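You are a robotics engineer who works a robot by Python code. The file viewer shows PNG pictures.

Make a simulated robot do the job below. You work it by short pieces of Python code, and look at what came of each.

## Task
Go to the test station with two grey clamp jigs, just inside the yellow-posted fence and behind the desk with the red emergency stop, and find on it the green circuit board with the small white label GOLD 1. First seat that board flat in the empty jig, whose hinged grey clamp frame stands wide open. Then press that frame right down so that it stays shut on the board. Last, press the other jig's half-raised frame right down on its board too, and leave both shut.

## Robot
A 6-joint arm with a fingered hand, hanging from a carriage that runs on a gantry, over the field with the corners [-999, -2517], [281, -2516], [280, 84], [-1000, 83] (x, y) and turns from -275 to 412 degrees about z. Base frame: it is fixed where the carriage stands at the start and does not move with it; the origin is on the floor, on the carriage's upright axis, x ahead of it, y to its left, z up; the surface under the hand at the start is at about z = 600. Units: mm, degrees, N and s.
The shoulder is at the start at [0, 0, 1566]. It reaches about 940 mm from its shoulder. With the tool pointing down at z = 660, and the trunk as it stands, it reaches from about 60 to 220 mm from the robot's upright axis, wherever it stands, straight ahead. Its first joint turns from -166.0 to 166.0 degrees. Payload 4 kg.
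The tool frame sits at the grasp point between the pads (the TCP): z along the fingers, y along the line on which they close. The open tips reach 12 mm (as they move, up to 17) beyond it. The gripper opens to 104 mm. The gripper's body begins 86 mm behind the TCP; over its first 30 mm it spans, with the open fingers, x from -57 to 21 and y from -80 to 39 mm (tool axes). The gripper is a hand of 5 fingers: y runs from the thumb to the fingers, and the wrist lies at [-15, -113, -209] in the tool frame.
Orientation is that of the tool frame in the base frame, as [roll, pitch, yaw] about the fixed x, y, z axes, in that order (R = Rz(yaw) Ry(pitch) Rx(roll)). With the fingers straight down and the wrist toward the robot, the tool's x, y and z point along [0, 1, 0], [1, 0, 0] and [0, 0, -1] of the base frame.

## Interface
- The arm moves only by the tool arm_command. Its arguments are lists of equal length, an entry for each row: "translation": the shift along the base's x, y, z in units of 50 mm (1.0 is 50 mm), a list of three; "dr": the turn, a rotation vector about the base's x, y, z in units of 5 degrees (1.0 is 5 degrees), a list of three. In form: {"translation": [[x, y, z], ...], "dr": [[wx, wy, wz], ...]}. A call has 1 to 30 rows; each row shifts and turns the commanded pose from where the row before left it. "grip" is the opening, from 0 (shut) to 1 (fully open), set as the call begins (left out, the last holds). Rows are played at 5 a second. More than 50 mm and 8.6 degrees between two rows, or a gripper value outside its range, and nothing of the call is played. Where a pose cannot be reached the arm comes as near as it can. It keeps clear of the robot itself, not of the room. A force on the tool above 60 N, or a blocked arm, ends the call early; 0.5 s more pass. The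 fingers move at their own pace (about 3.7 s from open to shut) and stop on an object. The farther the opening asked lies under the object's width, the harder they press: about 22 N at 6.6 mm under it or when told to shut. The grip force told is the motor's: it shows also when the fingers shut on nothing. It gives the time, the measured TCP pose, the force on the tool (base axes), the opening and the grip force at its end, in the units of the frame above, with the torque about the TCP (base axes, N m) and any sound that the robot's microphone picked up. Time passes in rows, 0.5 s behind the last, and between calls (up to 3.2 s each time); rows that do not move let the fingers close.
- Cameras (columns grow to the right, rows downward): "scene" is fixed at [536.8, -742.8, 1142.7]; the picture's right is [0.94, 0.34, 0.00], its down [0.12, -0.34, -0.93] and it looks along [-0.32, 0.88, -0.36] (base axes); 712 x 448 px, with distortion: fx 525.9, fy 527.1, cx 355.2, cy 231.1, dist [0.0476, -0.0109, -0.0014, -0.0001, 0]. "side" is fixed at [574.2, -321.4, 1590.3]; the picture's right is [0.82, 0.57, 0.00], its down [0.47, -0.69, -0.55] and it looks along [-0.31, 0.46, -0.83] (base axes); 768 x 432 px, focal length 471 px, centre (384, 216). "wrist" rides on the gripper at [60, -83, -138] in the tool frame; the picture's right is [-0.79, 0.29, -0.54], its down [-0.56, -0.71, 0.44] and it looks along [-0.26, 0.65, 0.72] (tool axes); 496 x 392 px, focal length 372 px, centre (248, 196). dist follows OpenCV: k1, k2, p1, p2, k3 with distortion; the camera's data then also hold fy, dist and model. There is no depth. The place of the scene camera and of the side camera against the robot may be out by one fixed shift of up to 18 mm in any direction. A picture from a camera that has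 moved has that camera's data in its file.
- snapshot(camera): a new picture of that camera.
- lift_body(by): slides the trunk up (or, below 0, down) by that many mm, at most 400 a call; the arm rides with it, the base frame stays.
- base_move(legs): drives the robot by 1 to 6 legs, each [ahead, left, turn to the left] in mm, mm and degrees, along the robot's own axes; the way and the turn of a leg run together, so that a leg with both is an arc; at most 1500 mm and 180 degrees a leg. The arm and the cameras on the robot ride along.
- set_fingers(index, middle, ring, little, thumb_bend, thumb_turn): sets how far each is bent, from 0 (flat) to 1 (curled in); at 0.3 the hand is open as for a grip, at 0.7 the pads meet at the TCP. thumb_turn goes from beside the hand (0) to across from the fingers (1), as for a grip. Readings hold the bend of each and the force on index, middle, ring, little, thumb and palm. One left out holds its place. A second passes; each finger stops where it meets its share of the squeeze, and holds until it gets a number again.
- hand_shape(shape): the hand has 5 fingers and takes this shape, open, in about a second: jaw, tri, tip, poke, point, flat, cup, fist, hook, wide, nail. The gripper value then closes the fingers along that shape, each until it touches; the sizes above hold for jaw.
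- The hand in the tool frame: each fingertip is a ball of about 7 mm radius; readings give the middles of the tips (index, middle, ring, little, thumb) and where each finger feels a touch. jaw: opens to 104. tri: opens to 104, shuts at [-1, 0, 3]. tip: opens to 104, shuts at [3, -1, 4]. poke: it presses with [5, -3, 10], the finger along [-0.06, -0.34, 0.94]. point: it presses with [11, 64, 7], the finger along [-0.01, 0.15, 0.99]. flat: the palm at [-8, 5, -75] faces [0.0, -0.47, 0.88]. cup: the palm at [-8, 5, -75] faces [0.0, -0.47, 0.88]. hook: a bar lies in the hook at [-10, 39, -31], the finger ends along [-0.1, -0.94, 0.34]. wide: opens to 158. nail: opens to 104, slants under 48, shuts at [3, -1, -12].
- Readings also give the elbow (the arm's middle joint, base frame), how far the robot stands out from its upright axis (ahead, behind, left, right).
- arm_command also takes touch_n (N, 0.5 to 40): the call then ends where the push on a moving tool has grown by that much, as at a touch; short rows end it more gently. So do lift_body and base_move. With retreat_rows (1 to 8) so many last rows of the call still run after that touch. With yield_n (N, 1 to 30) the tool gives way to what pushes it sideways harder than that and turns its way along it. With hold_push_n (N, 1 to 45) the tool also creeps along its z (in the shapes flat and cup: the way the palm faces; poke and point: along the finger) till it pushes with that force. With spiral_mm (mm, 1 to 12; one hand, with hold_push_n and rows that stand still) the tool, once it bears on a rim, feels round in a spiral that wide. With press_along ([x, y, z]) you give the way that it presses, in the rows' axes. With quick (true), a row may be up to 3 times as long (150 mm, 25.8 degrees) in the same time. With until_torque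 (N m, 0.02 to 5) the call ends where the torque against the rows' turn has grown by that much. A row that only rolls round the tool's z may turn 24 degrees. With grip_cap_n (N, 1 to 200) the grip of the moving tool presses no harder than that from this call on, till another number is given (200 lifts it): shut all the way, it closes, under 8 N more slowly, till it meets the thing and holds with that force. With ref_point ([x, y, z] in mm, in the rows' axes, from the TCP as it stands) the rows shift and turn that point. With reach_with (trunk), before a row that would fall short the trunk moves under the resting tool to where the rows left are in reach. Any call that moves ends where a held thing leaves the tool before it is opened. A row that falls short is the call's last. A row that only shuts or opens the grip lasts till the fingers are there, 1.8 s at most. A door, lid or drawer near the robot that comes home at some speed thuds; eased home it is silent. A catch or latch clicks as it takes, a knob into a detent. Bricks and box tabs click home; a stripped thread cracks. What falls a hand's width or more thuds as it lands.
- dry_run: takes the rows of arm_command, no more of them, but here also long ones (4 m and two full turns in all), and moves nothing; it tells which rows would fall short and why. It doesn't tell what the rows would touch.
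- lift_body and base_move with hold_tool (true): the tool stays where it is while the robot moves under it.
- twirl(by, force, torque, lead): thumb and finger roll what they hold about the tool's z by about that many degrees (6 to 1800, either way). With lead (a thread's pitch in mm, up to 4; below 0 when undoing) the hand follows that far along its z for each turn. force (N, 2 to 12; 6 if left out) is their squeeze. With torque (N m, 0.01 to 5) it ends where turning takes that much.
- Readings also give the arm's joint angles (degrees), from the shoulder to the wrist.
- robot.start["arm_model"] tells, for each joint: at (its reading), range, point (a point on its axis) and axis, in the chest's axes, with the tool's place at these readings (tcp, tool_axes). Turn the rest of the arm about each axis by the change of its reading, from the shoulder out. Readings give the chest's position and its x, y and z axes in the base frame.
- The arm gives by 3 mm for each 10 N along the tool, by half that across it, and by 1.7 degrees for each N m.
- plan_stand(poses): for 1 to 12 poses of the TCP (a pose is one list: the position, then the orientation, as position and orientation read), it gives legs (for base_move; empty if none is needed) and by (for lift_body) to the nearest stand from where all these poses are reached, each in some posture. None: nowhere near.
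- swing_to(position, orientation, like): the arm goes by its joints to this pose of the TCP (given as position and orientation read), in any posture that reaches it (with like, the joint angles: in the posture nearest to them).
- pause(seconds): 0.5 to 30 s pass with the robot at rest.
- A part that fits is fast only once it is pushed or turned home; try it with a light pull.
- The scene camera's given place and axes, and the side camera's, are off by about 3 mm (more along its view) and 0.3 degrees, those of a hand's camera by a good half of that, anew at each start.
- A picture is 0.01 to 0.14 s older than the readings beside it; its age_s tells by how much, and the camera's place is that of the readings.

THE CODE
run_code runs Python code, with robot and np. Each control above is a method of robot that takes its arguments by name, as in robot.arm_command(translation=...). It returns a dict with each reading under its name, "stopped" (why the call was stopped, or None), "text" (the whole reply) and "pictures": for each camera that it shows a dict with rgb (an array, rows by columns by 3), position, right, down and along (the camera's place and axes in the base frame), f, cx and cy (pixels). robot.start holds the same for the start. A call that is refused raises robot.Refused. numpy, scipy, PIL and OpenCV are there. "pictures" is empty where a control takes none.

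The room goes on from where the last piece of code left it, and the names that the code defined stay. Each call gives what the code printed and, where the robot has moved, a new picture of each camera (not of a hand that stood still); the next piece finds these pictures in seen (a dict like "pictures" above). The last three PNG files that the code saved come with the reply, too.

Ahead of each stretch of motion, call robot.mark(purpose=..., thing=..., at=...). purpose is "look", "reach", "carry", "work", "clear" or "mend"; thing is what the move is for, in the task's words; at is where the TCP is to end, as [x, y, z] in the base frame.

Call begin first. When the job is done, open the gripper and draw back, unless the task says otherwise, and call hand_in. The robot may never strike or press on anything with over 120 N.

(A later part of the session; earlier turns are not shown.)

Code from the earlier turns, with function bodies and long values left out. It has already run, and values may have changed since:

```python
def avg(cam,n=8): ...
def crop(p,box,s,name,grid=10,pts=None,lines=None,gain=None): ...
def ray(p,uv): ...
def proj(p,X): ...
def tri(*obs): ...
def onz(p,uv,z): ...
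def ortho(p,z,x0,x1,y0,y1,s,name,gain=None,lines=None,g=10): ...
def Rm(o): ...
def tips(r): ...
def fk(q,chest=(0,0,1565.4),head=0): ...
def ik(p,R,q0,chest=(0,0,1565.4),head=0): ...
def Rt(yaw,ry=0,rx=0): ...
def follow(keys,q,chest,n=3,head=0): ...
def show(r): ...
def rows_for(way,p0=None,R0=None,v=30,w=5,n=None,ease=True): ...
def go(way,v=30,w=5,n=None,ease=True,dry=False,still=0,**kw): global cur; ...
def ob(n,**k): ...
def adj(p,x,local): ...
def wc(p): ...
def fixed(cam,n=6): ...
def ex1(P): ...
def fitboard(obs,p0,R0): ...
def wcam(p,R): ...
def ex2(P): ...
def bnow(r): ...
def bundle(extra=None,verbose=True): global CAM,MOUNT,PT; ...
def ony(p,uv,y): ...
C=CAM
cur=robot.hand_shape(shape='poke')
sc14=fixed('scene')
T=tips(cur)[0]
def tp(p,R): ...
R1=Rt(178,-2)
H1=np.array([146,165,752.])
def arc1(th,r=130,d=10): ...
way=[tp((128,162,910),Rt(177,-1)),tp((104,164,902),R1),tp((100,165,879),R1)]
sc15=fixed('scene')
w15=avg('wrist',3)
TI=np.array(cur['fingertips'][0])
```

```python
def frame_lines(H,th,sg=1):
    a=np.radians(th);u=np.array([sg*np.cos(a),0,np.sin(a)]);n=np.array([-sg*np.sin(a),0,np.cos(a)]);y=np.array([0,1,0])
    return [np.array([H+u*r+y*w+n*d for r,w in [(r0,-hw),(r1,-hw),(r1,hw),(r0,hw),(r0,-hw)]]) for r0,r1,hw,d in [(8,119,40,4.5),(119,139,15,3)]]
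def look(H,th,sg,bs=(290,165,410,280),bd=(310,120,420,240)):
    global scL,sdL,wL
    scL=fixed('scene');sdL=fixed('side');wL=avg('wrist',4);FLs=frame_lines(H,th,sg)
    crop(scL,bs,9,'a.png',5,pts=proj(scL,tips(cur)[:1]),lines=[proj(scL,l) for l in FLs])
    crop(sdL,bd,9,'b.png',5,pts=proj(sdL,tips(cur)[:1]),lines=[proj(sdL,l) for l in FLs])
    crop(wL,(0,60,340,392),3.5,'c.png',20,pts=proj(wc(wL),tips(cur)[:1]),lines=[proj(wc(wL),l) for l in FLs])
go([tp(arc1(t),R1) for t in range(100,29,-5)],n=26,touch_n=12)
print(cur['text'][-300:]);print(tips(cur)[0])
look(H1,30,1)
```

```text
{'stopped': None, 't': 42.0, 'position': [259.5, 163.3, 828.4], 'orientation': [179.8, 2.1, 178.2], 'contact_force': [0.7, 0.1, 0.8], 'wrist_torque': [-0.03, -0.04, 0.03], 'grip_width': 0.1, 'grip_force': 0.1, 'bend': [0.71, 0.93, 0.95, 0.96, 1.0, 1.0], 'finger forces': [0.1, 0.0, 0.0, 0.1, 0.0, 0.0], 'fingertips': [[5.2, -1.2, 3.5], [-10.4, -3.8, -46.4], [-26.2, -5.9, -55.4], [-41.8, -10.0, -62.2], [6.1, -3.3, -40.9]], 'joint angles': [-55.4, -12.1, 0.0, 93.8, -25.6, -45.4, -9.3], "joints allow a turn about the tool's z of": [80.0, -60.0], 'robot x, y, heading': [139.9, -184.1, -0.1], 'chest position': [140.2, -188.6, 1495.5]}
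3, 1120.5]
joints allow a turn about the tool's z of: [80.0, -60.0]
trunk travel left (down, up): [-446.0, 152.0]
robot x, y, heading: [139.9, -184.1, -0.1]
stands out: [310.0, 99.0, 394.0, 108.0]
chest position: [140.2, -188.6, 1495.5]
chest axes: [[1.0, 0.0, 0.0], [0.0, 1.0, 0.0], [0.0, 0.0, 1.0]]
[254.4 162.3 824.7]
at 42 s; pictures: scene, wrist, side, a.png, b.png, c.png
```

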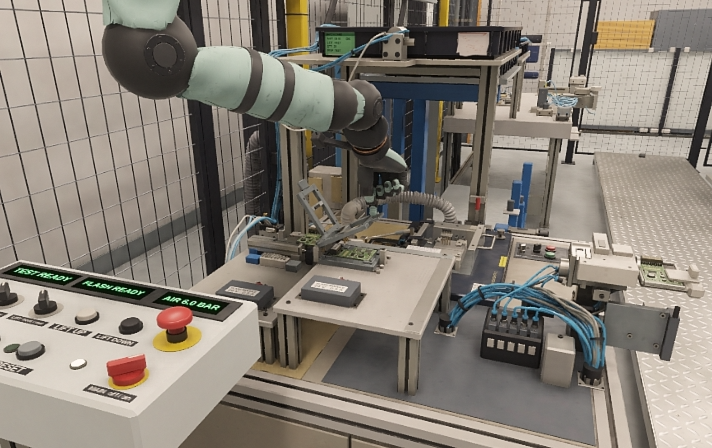

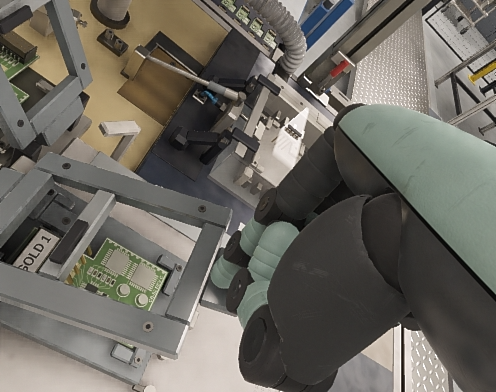

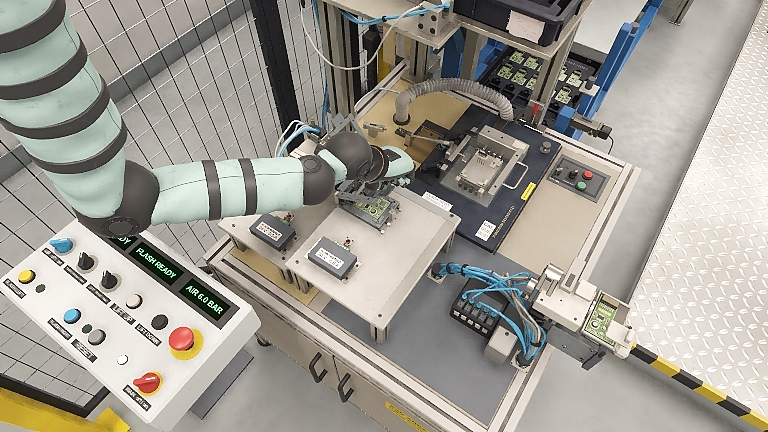

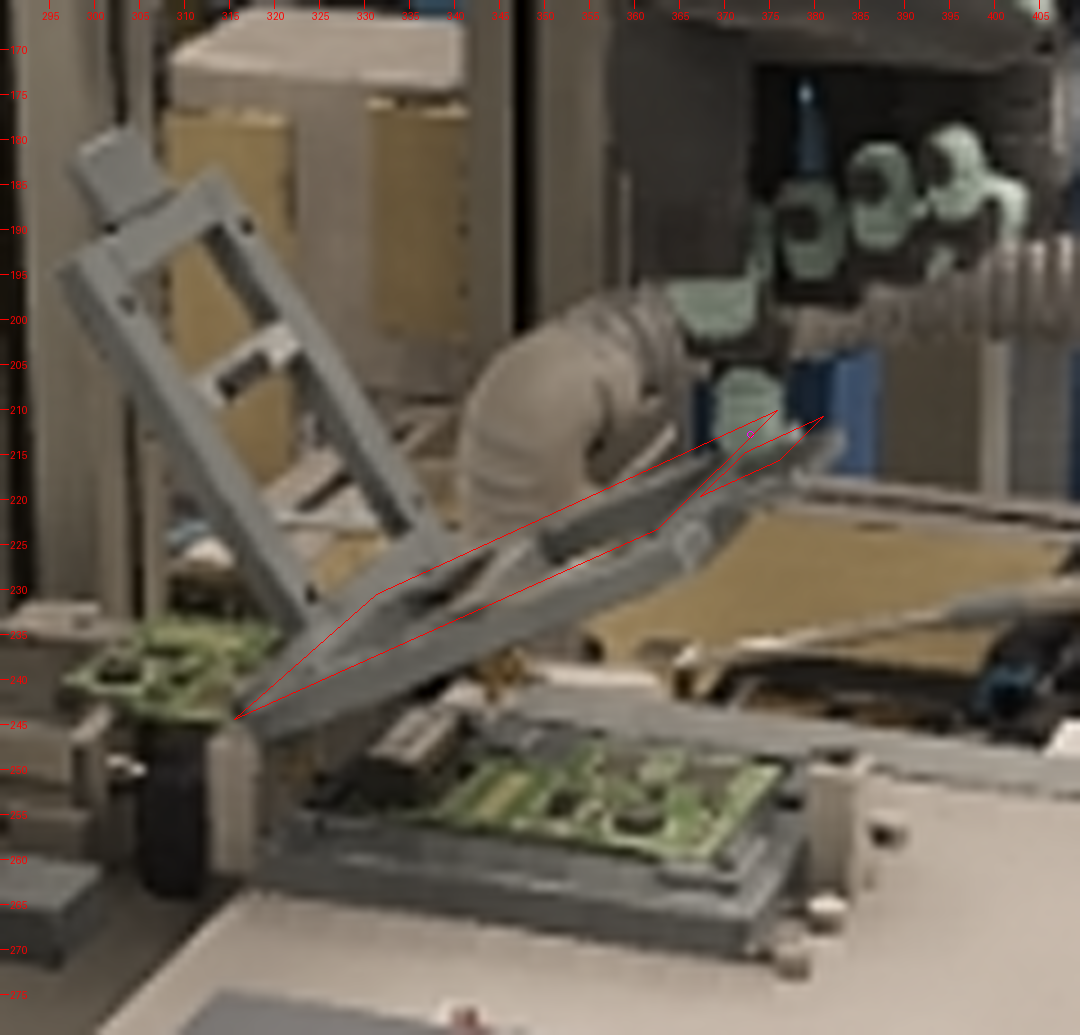

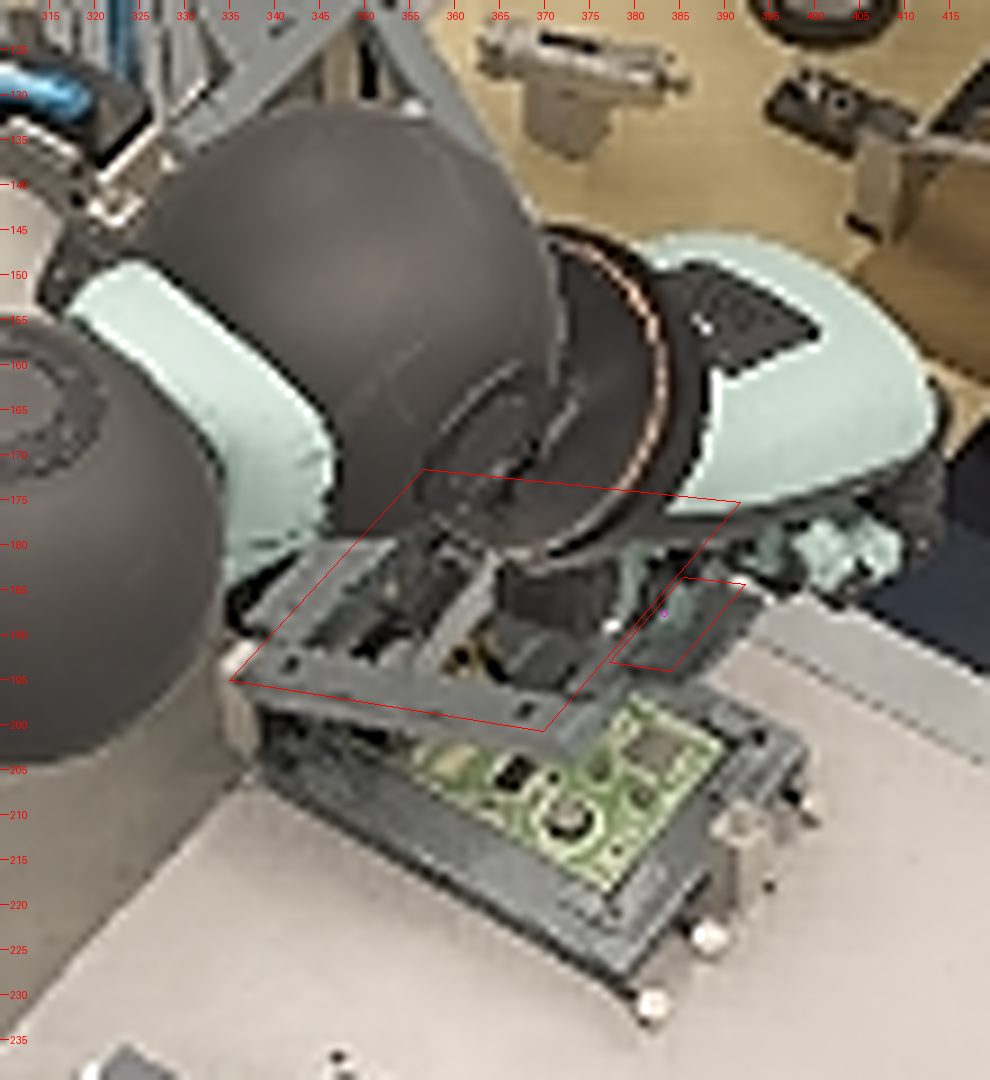

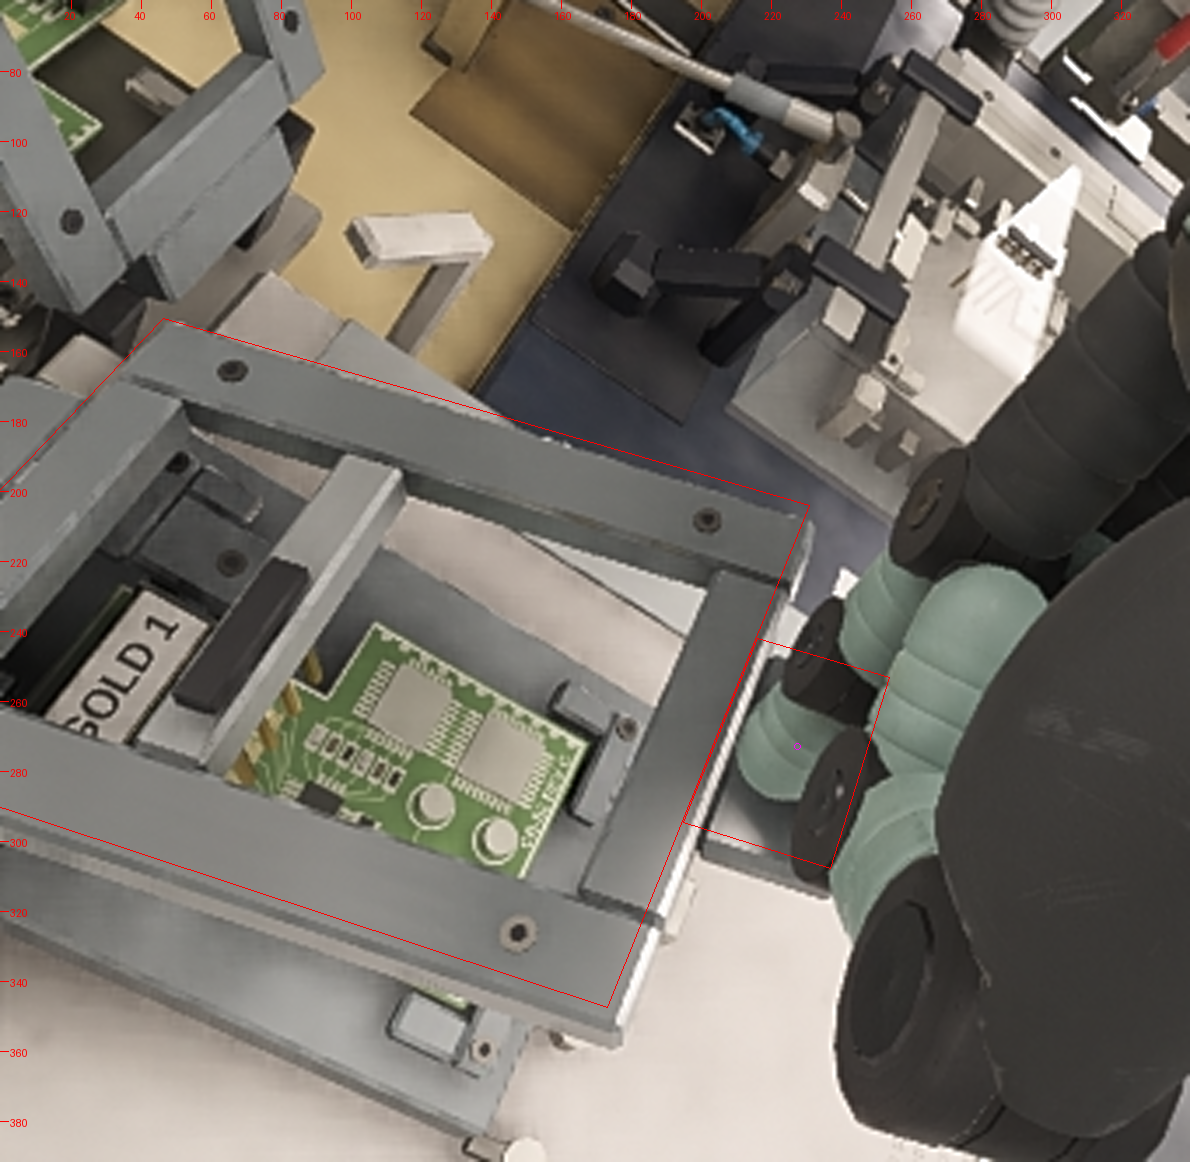

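```python
TI=np.array(cur['fingertips'][0])
way=[tp(arc1(t,132),R1) for t in (25,20,15,10,5,2,0,-2,-3.5)]
rows,PP,QQ=rows_for(way,n=60,ease=False)
s=np.r_[0,np.cumsum(np.linalg.norm(np.diff(PP,axis=0),axis=1))]
steps=[2.5,4]+[5]*8+[4,3]+[2]*12;u=np.r_[0,np.cumsum(steps)];u=u/u[-1]*s[-1]
Q=np.stack([np.interp(u,s,PP[:,i]) for i in range(3)],1);tr=np.diff(Q,axis=0)/50
cur=robot.arm_command(translation=tr.tolist(),dr=[[0,0,0]]*len(tr),touch_n=12);print(cur['text']);print(tips(cur)[0])
look(H1,0,1,bs=(300,205,410,285),bd=(320,160,420,250))
```

```text
t: 47.0
position: [283.5, 167.4, 769.5]
orientation: [179.7, 2.0, 178.2]
contact_force: [-1.0, -0.2, 4.4]
wrist_torque: [-0.02, 0.09, 0.02]
grip_width: 0.1
grip_force: 0.0
shape: poke
bend: [0.72, 0.93, 0.95, 0.96, 1.0, 1.0]
finger forces: [3.6, 0.0, 0.0, 0.1, 0.0, 0.1]
fingertips: [[5.2, -1.2, 3.5], [-10.4, -3.8, -46.4], [-26.2, -5.9, -55.4], [-41.8, -10.0, -62.2], [6.1, -3.3, -40.9]]
touch: [[9.7, 1.8, 10.4], -, -, -, -]
joint angles: [-52.1, -6.7, 0.0, 77.6, -24.4, -35.9, -16.2]
elbow: [136.4, -193.5, 1117.0]
joints allow a turn about the tool's z of: [130.0, -90.0]
trunk travel left (down, up): [-446.0, 152.0]
robot x, y, heading: [139.9, -184.1, -0.1]
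stands out: [310.0, 100.0, 397.0, 99.0]
chest position: [140.2, -188.6, 1495.4]
chest axes: [[1.0, -0.0001, -0.0001], [0.0001, 1.0, 0.0001], [0.0001, -0.0001, 1.0]]
heard: click
stopped in row 22: the force on the tool changed by as much as was asked; the commanded pose now lies on the row's line, as far along as the tool got
[278.4 166.4 765.8]
at 47 s; pictures: scene, wrist, side, a.png, b.png, c.png
```

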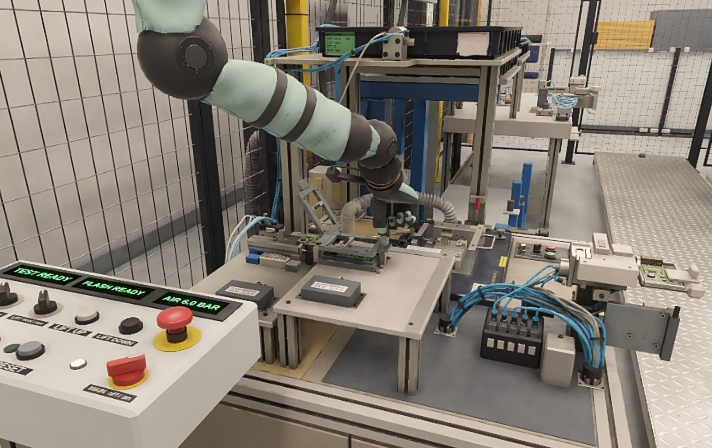

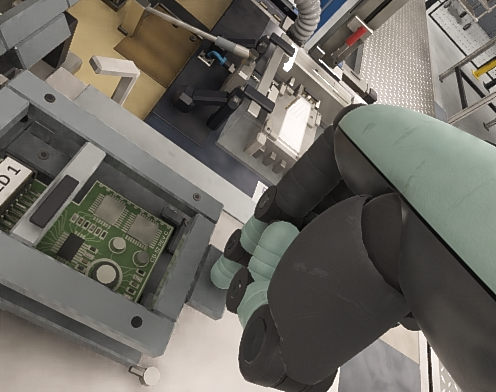

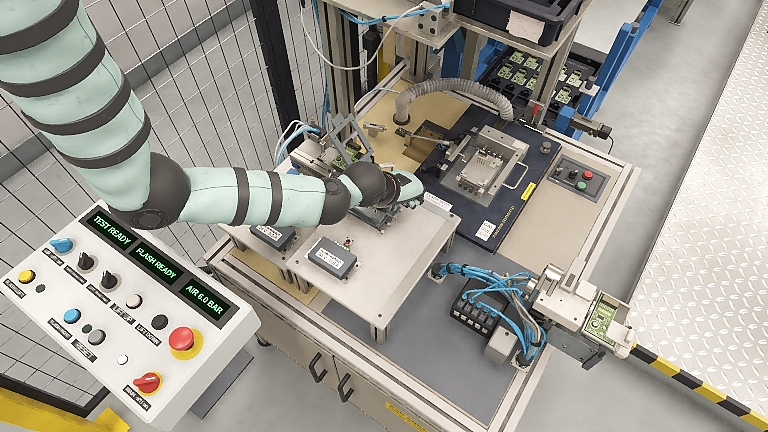

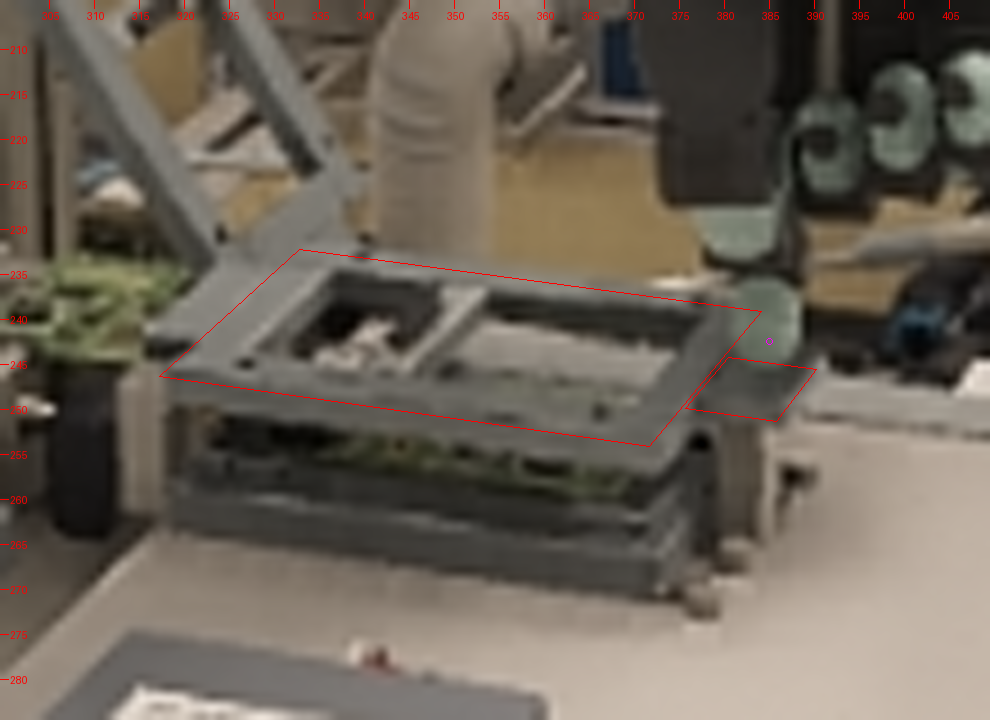

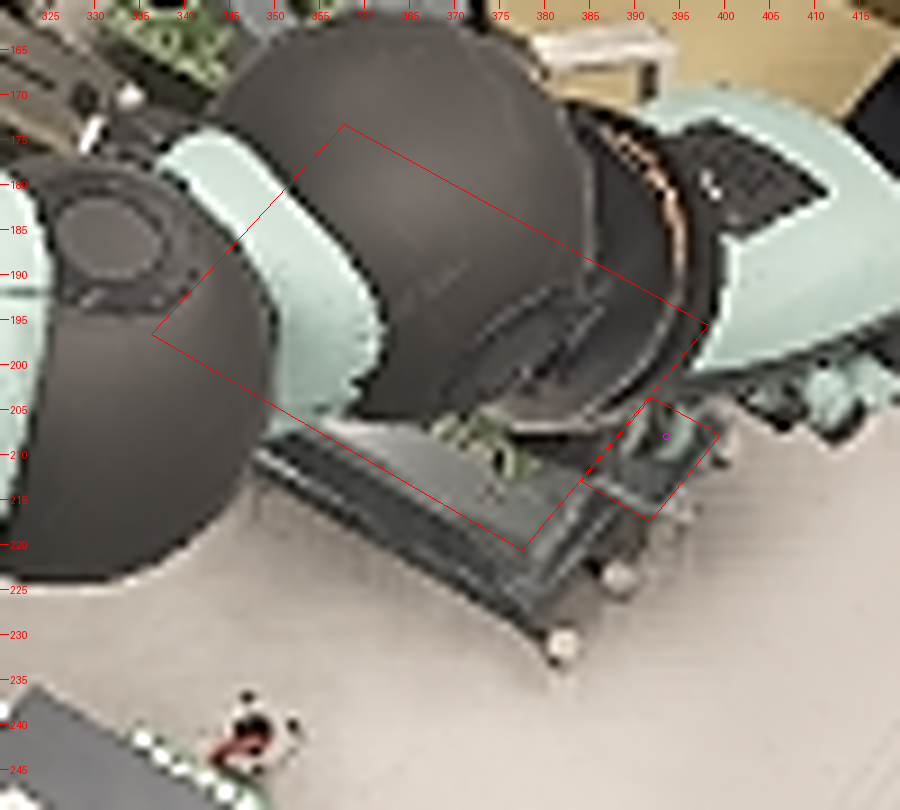

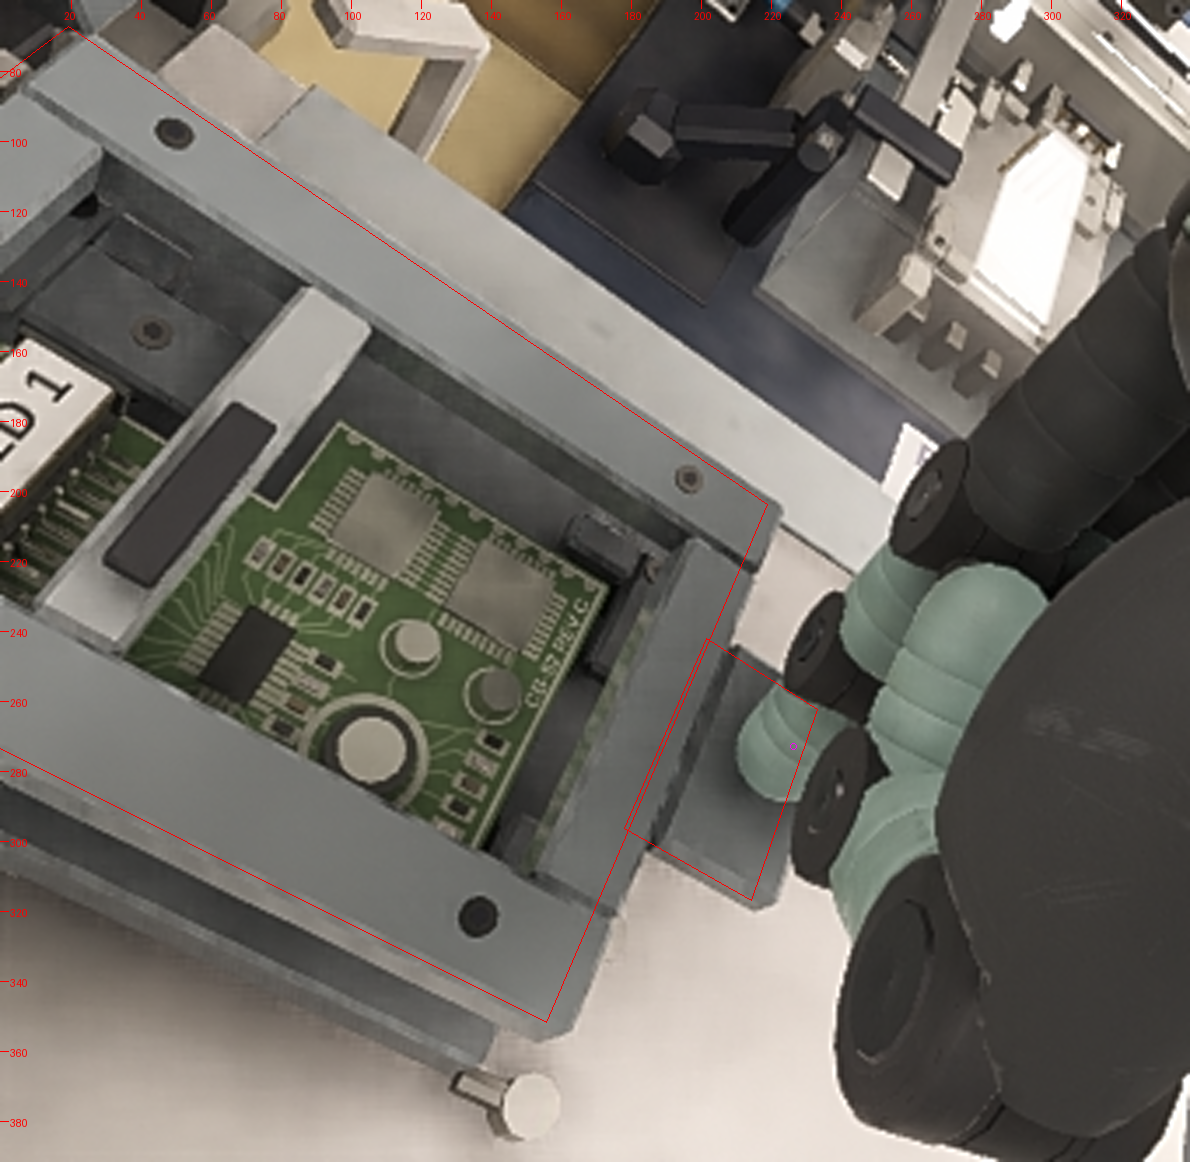

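```python
w16,sc16=wL,scL
a=ony(sc16,(326.7,244.8),132);b=ony(sc16,(366,250.3),132);print(a,b,np.degrees(np.arctan2(b[2]-a[2],b[0]-a[0])))
print(tri((sc16,(366,250.3)),(wc(w16),(136,321.5))))
print([ony(wc(w16),uv,200.5) for uv in [(49.5,97.5),(196.3,196.3)]])
# second frame
print('post2',tri((wc(w15),(72,176)),(C['sd'],(321.5,142.5)),(C['sc'],(281,230))))
H2=np.array([138.5,252,729.])
F2=frame_lines(H2,56.5,-1)
crop(w15,(0,90,240,320),5,'a.png',10,lines=[proj(wc(w15),l) for l in F2+frame_lines(H2,0,-1)])
crop(sc16,(250,165,350,260),10,'b.png',5,lines=[proj(sc16,l) for l in F2+frame_lines(H2,0,-1)])
def arc2(th,r=132,d=10):
    a=np.radians(th);return H2+np.array([-(r*np.cos(a)-d*np.sin(a)),-1,r*np.sin(a)+d*np.cos(a)])
R2=Rt(182,0,12)
print([arc2(t) for t in (64,56,30,0)])
for t in (64,56,40,20,0):
    p,R=tp(arc2(t),R2);pts=np.array([[24,41,-30],[-58,41,-30],[24,39,-86],[-58,39,-86],[24,25,-129],[-15,-113,-209],[60,-83,-138]])@R.T+p
    q,e=ik(p,R,cur['joint angles'],cur['chest position']);print(t,pts.round(0).tolist(),q,round(e,1))
```

```text
[171.1 132.  759.3] [251.5 132.  759.4] 0.07271798364973571
(array([251.8, 130.7, 759.9]), array([0.1, 0.1]))
[array([171.3, 200.5, 756.5]), array([252.1, 200.5, 756.8])]
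post2 (array([  7.9, 251.1, 726.3]), array([0.1, 0.9, 0.9]))
[array([ 89.6, 251. , 852. ]), array([ 73., 251., 844.]), array([ 29.2, 251. , 803.7]), array([  6.5, 251. , 739. ])]
64 [[69.0, 285.0, 893.0], [151.0, 287.0, 894.0], [69.0, 271.0, 948.0], [151.0, 274.0, 948.0], [70.0, 248.0, 987.0], [114.0, 98.0, 1037.0], [38.0, 140.0, 973.0]] [-96.5 -10.    0.   92.    4.4 -33.1   0.3] 0.0
56 [[53.0, 285.0, 885.0], [135.0, 287.0, 886.0], [53.0, 271.0, 940.0], [135.0, 274.0, 940.0], [53.0, 248.0, 979.0], [97.0, 98.0, 1029.0], [21.0, 140.0, 965.0]] [-100.8   -9.3    0.    89.9    8.1  -31.8    1.2] 0.0
40 [[24.0, 285.0, 863.0], [105.0, 287.0, 864.0], [24.0, 271.0, 917.0], [106.0, 274.0, 918.0], [24.0, 248.0, 956.0], [68.0, 98.0, 1006.0], [-8.0, 140.0, 943.0]] [-107.8   -7.1    0.    83.7   13.8  -28.     3.7] 0.0
20 [[-2.0, 285.0, 825.0], [80.0, 287.0, 826.0], [-2.0, 271.0, 879.0], [80.0, 274.0, 880.0], [-2.0, 248.0, 918.0], [42.0, 98.0, 968.0], [-34.0, 140.0, 905.0]] [-113.4   -3.3    0.    72.3   17.5  -21.2    7.6] 0.0
0 [[-14.0, 285.0, 780.0], [68.0, 287.0, 781.0], [-14.0, 271.0, 835.0], [68.0, 274.0, 835.0], [-13.0, 248.0, 874.0], [31.0, 98.0, 924.0], [-45.0, 140.0, 860.0]] [-115.5    2.     0.    57.    18.2  -11.9   11.8] 0.0
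at 47 s; pictures: a.png, b.png
```

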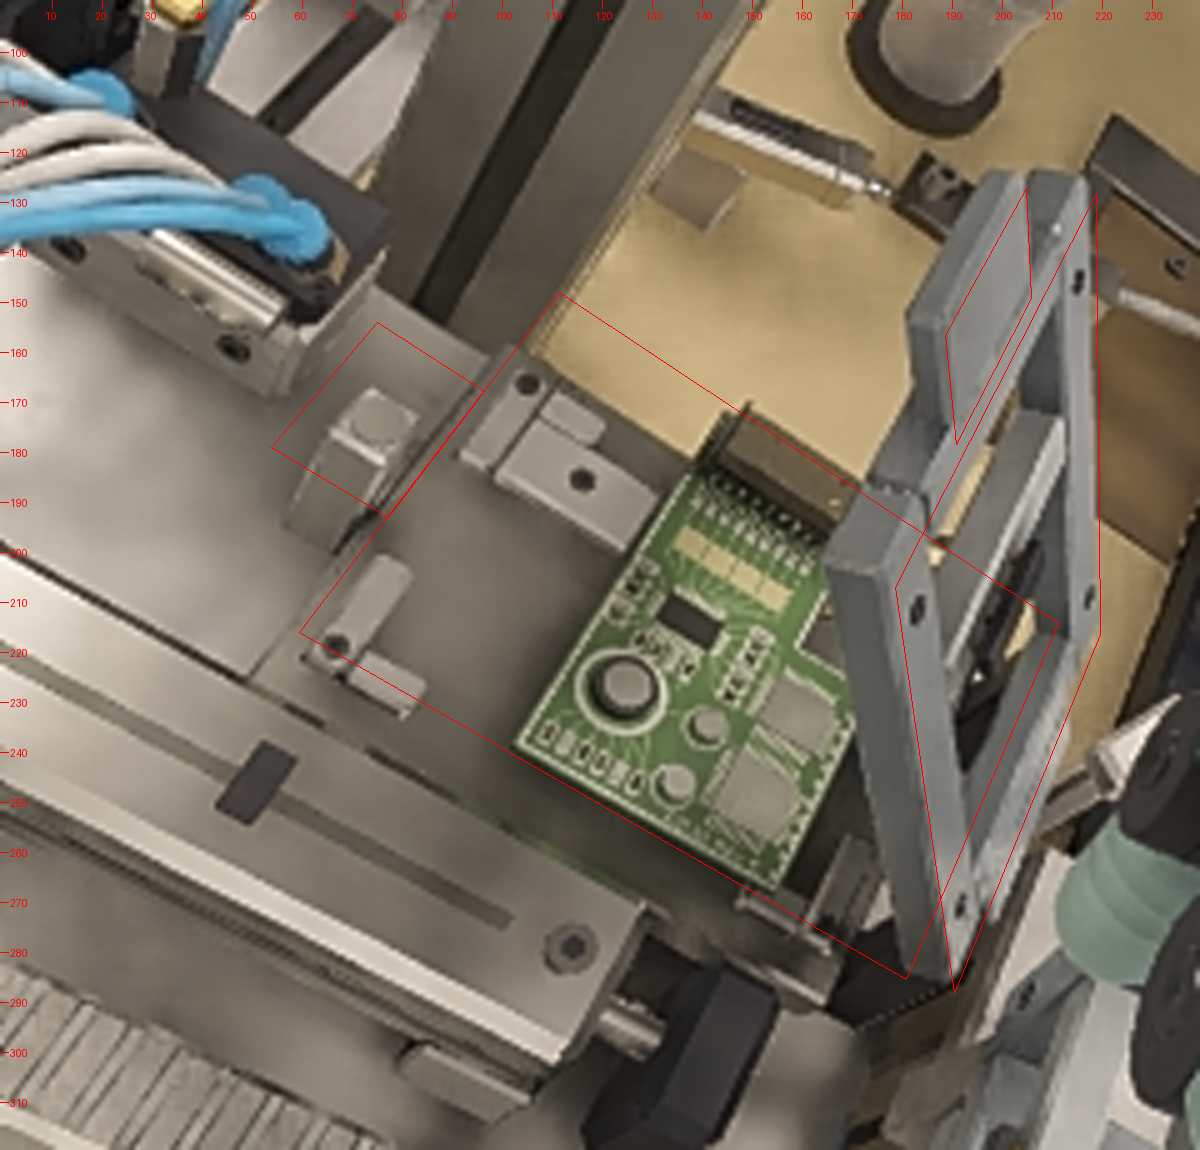

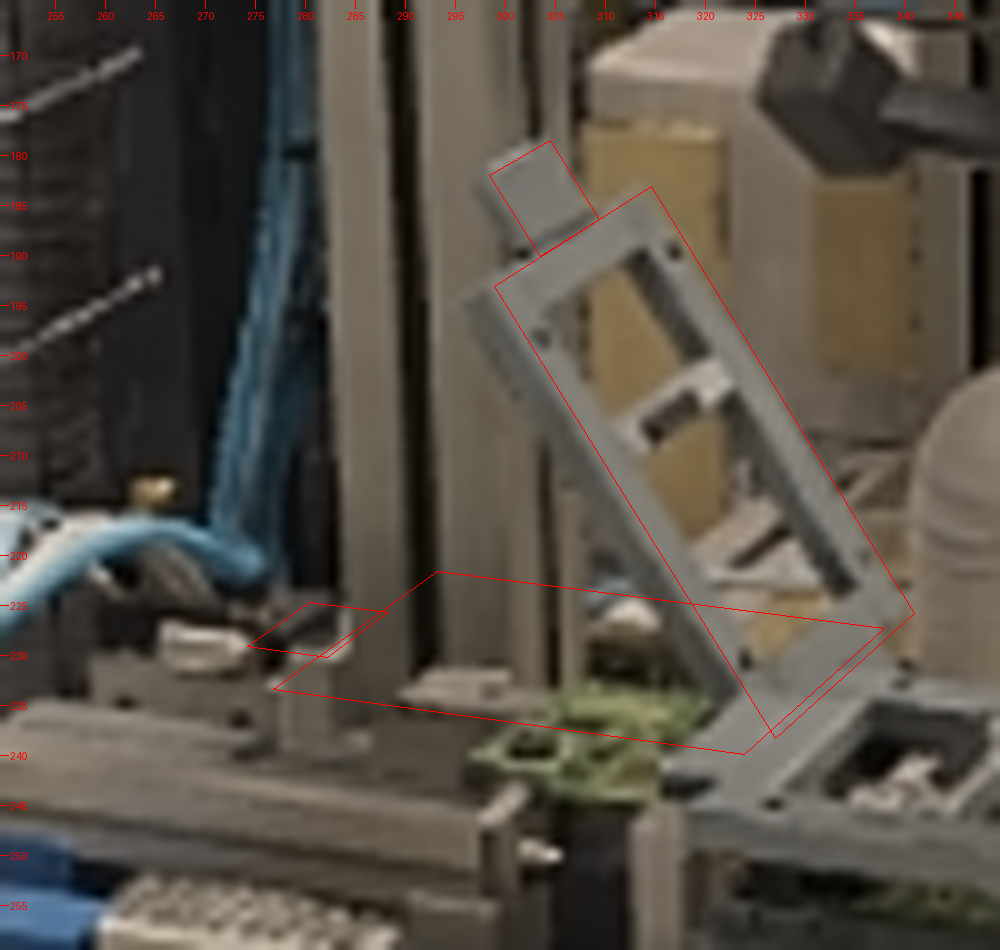

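```python
H2=np.array([136.5,252,728.5])
R2=Rt(180,0,12)
robot.mark(purpose='reach',thing="the other jig's half-raised frame",at=tp(arc2(62),R2)[0].tolist())
way=[tp((274,168,795),R1),tp((215,198,840),Rt(179,-1,6)),tp((120,246,855),R2),tp(arc2(62),R2)]
go(way+[tp(arc2(t),R2) for t in (50,40,30,20,10,0,-3)],dry=True,v=20)
go(way,v=20);print(cur['text'][-120:]);print(tips(cur)[0])
look(H2,56.5,-1,bs=(270,140,400,280),bd=(300,100,420,240))
```

```text
every row is in reach
fingertips at the last pose, as now bent (base frame): [[3.0, 250.0, 731.0], [18.0, 237.0, 779.0], [34.0, 232.0, 787.0], [50.0, 228.0, 793.0], [2.0, 239.0, 774.0]]
{'stopped': None, 't': 50.9, 'position': [87.8, 250.5, 851.4], 'orientation': [168.1, 0.2, 179.9], 'contact_force': [-0.2, -0.6, 0.5], 'wrist_torque': [-0.04, 0.0, 0.01], 'grip_width': 0.1, 'grip_force': 0.1, 'bend': [0.71, 0.93, 0.95, 0.96, 1.0, 1.0], 'finger forces': [0.0, 0.0, 0.0, 0.0, 0.1, 0.1], 'fingertips': [[5.2, -1.2, 3.5], [-10.4, -3.8, -46.4], [-26.2, -5.9, -55.4], [-41.8, -10.0, -62.2], [6.1, -3.3, -40.9]], 'joint angles': [-100.0, -9.8, 0.0, 91.2, 8.9, -32.6, 1.6], "joints allow a turn about the tool's z of": [80.0, -200.0], 'robot x, y, heading': [139.9, -184.1, -0.1], 'chest position': [140.2, -188.6, 1495.5]}
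.0, 475.0, 94.0]
chest position: [140.2, -188.6, 1495.5]
chest axes: [[1.0, 0.0, 0.0], [0.0, 1.0, 0.0], [0.0, 0.0, 1.0]]
[ 82.6 250.1 847.7]
at 51 s; pictures: scene, wrist, side, a.png, b.png, c.png
```

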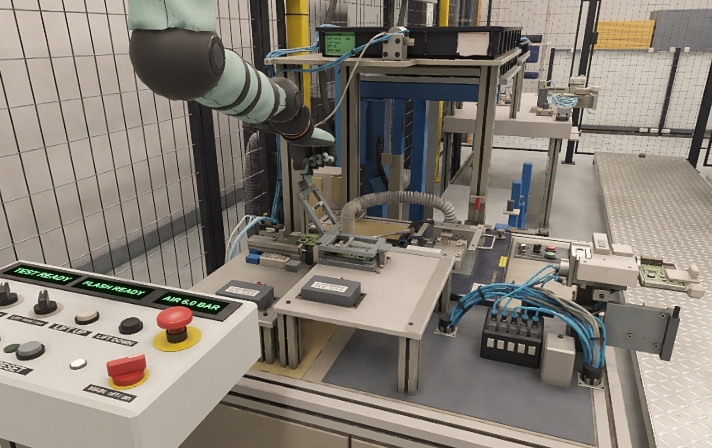

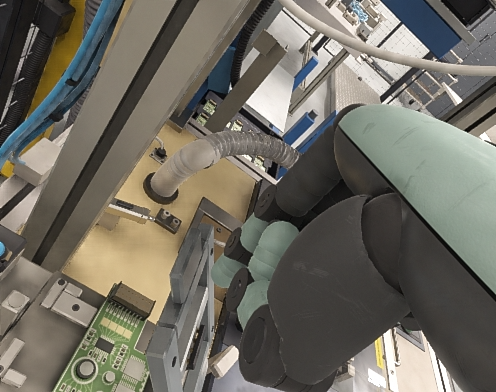

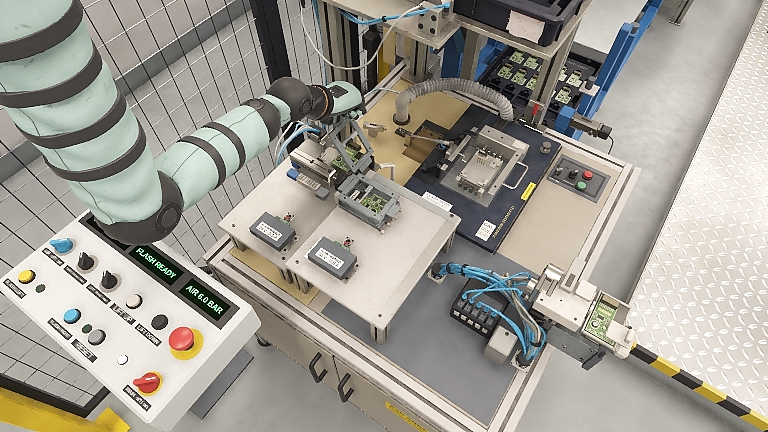

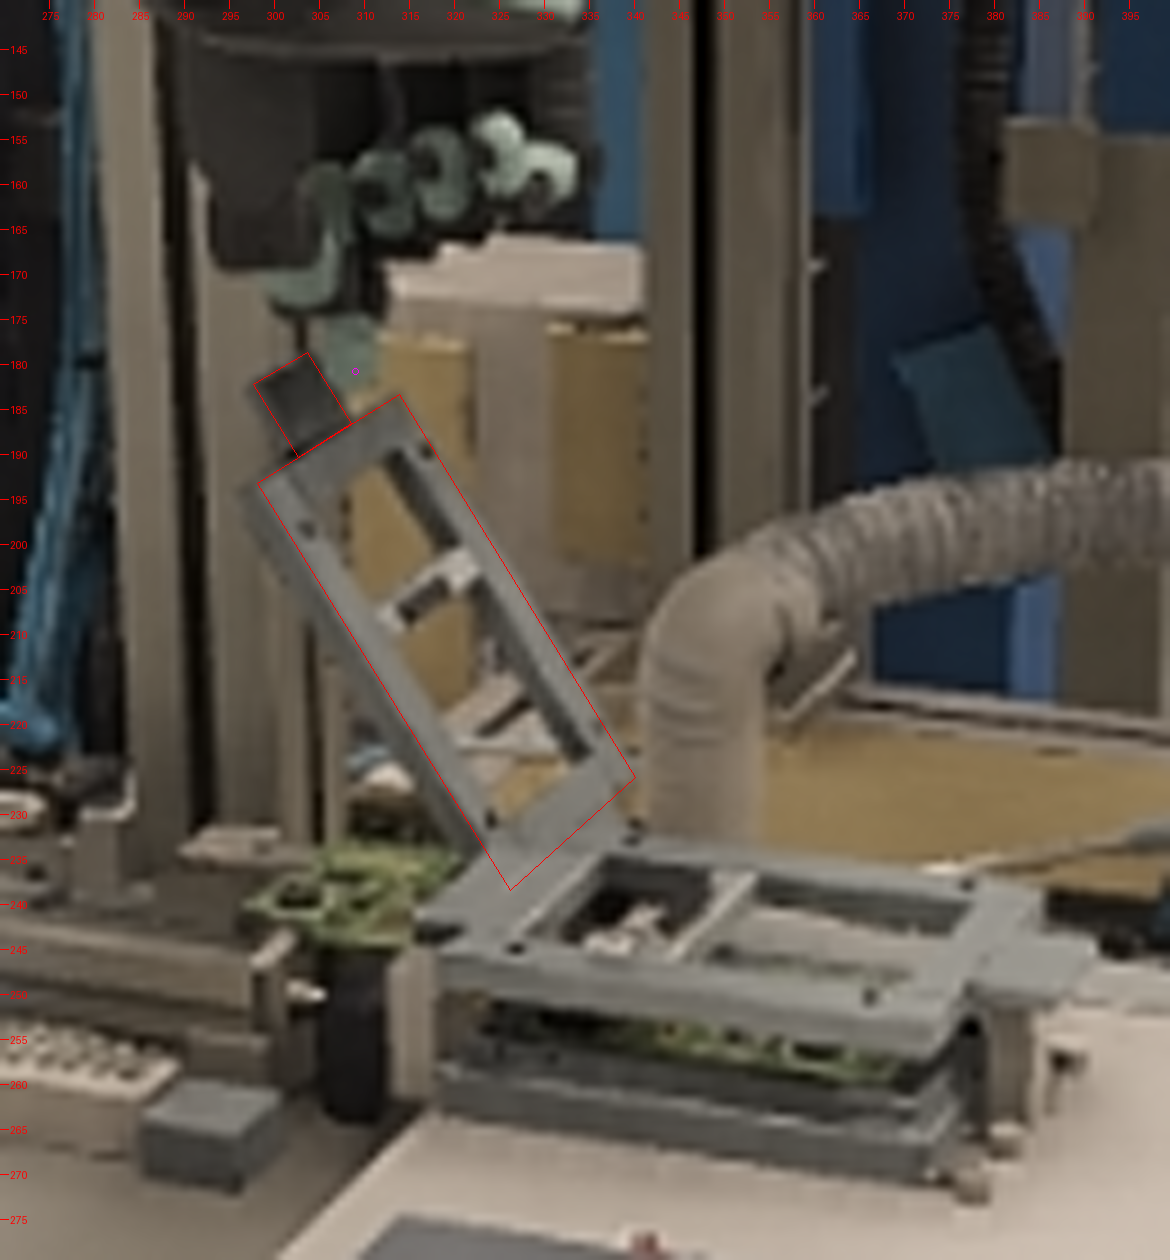

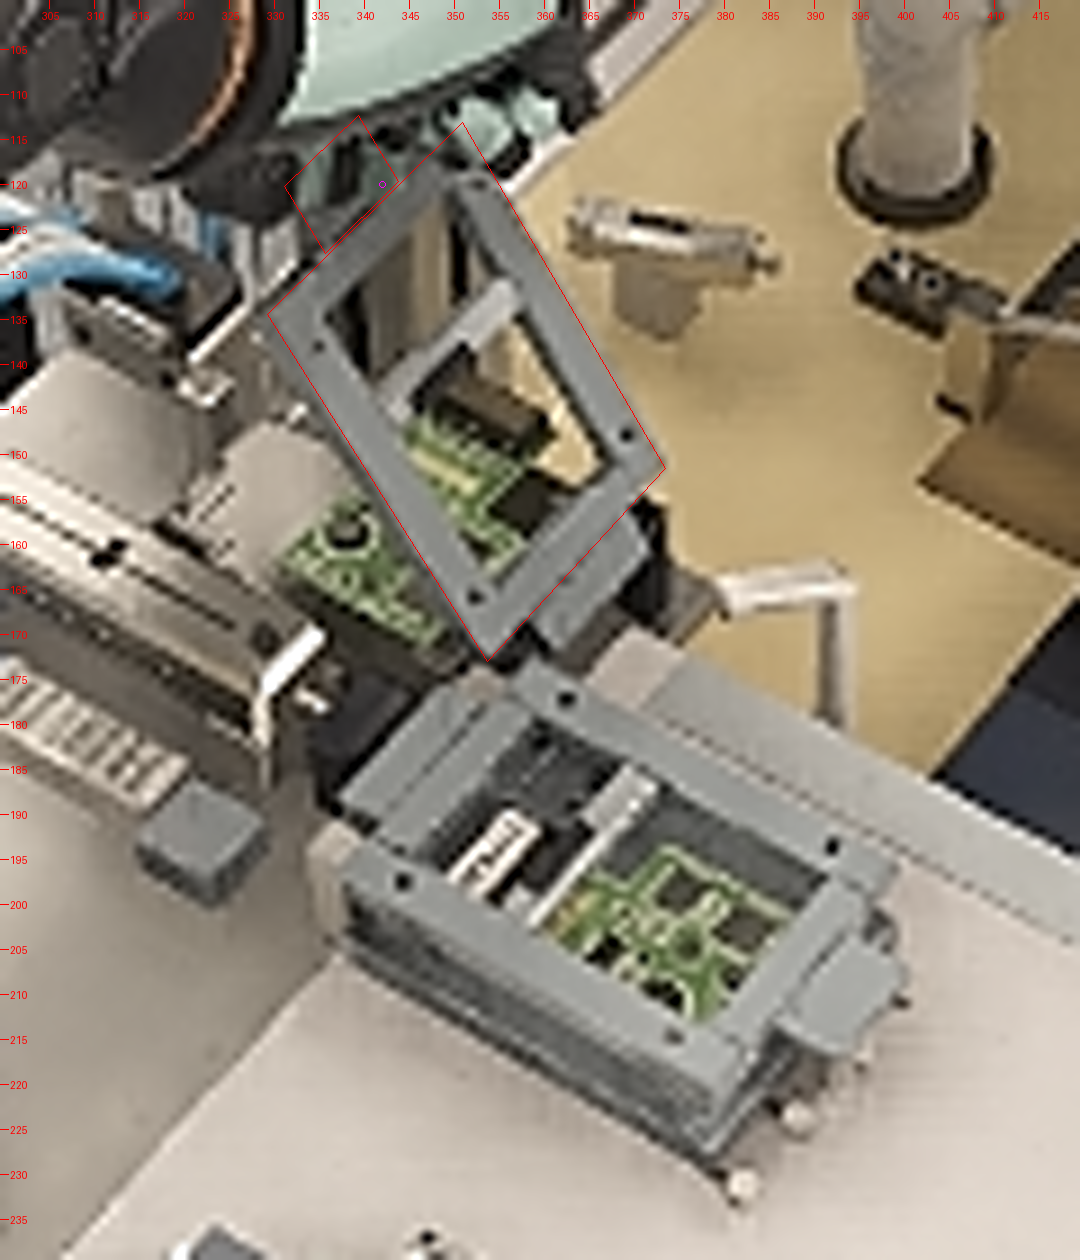

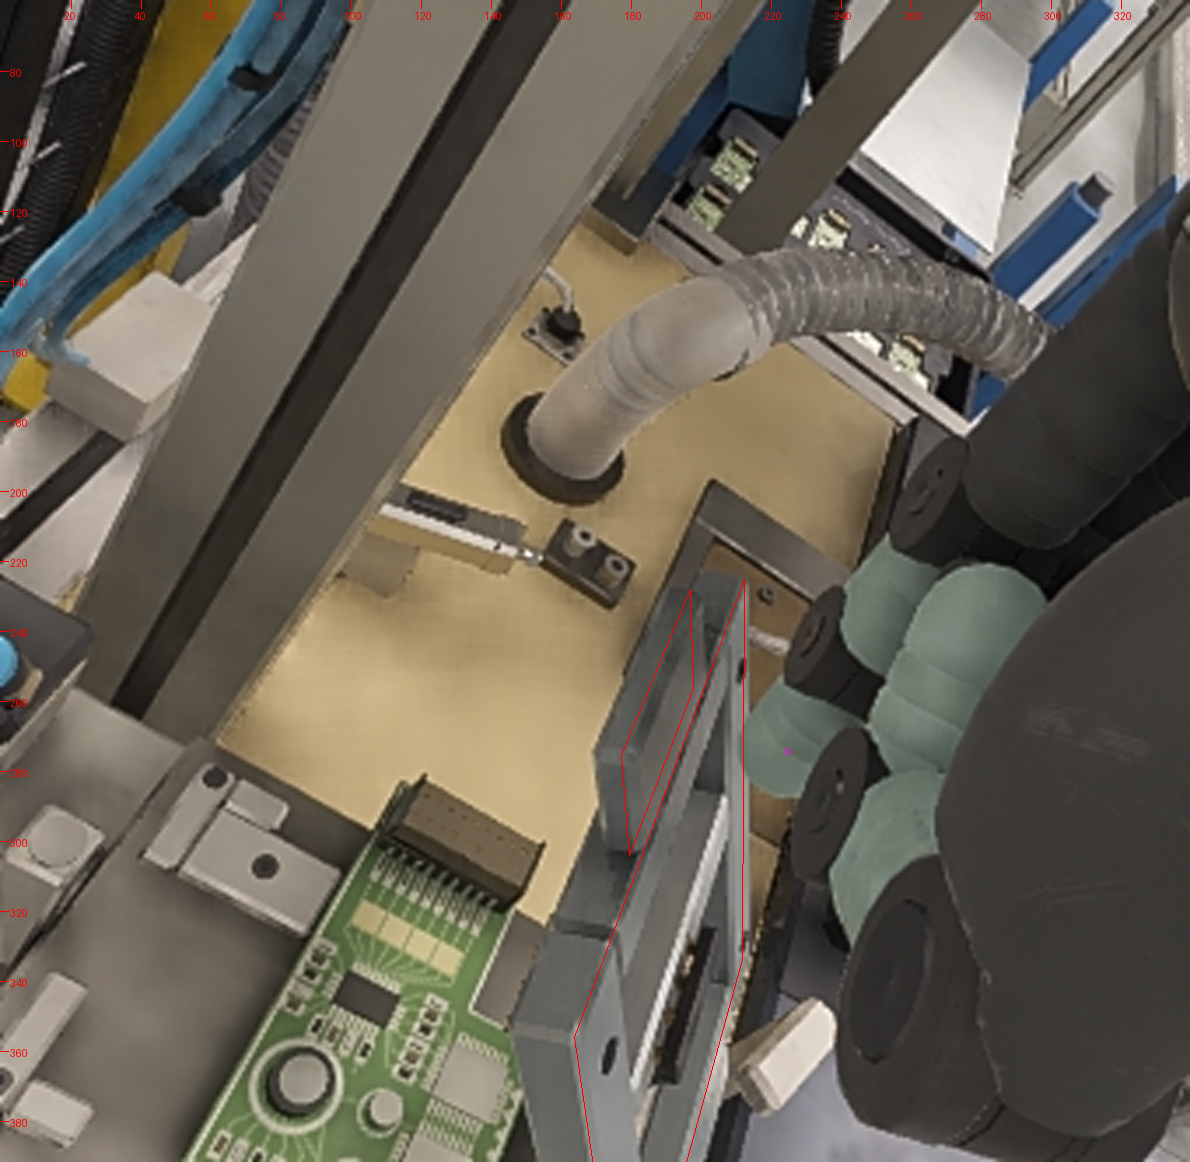

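```python
robot.mark(purpose='work',thing="the other jig's half-raised frame",at=tp(arc2(0,130.5),R2)[0].tolist())
way=[tp(arc2(t,130.5),R2) for t in (57,52,46,40,35,30,25,20,15,10,5,2,0,-2.5)]
rows,PP,QQ=rows_for(way,n=120,ease=False)
s=np.r_[0,np.cumsum(np.linalg.norm(np.diff(PP,axis=0),axis=1))]
steps=[3,5]+[7.5]*15+[6,4,3]+[2]*10;u=np.r_[0,np.cumsum(steps)];u=u/u[-1]*s[-1]
Q=np.stack([np.interp(u,s,PP[:,i]) for i in range(3)],1);tr=np.diff(Q,axis=0)/50
cur=robot.arm_command(translation=tr.tolist(),dr=[[0,0,0]]*len(tr),touch_n=12);print(cur['text']);print(tips(cur)[0])
look(H2,0,-1,bs=(245,190,355,265),bd=(295,110,390,200))
```

```text
t: 58.8
position: [10.2, 251.8, 744.5]
orientation: [168.0, 0.2, 179.9]
contact_force: [0.0, -0.4, 2.9]
wrist_torque: [0.0, 0.03, -0.02]
grip_width: 0.1
grip_force: 0.0
shape: poke
bend: [0.71, 0.93, 0.95, 0.96, 1.0, 1.0]
finger forces: [2.3, 0.1, 0.0, 0.1, 0.0, 0.0]
fingertips: [[5.2, -1.2, 3.5], [-10.4, -3.8, -46.4], [-26.2, -5.9, -55.4], [-41.8, -10.0, -62.2], [6.1, -3.3, -40.9]]
touch: [[8.5, 1.4, 10.3], -, -, -, -]
joint angles: [-116.8, 2.3, 0.0, 57.0, 20.4, -12.7, 13.6]
elbow: [116.5, -141.7, 1123.1]
joints allow a turn about the tool's z of: [50.0, -90.0]
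trunk travel left (down, up): [-446.0, 152.0]
robot x, y, heading: [139.8, -184.1, -0.1]
stands out: [310.0, 208.0, 477.0, 95.0]
chest position: [140.1, -188.6, 1495.3]
chest axes: [[1.0, 0.0, 0.0], [0.0, 1.0, 0.0], [0.0, 0.0, 1.0]]
heard: click
stopped in row 30: the force on the tool changed by as much as was asked; the commanded pose now lies on the row's line, as far along as the tool got
[  5.  251.4 740.8]
at 59 s; pictures: scene, wrist, side, a.png, b.png, c.png
```

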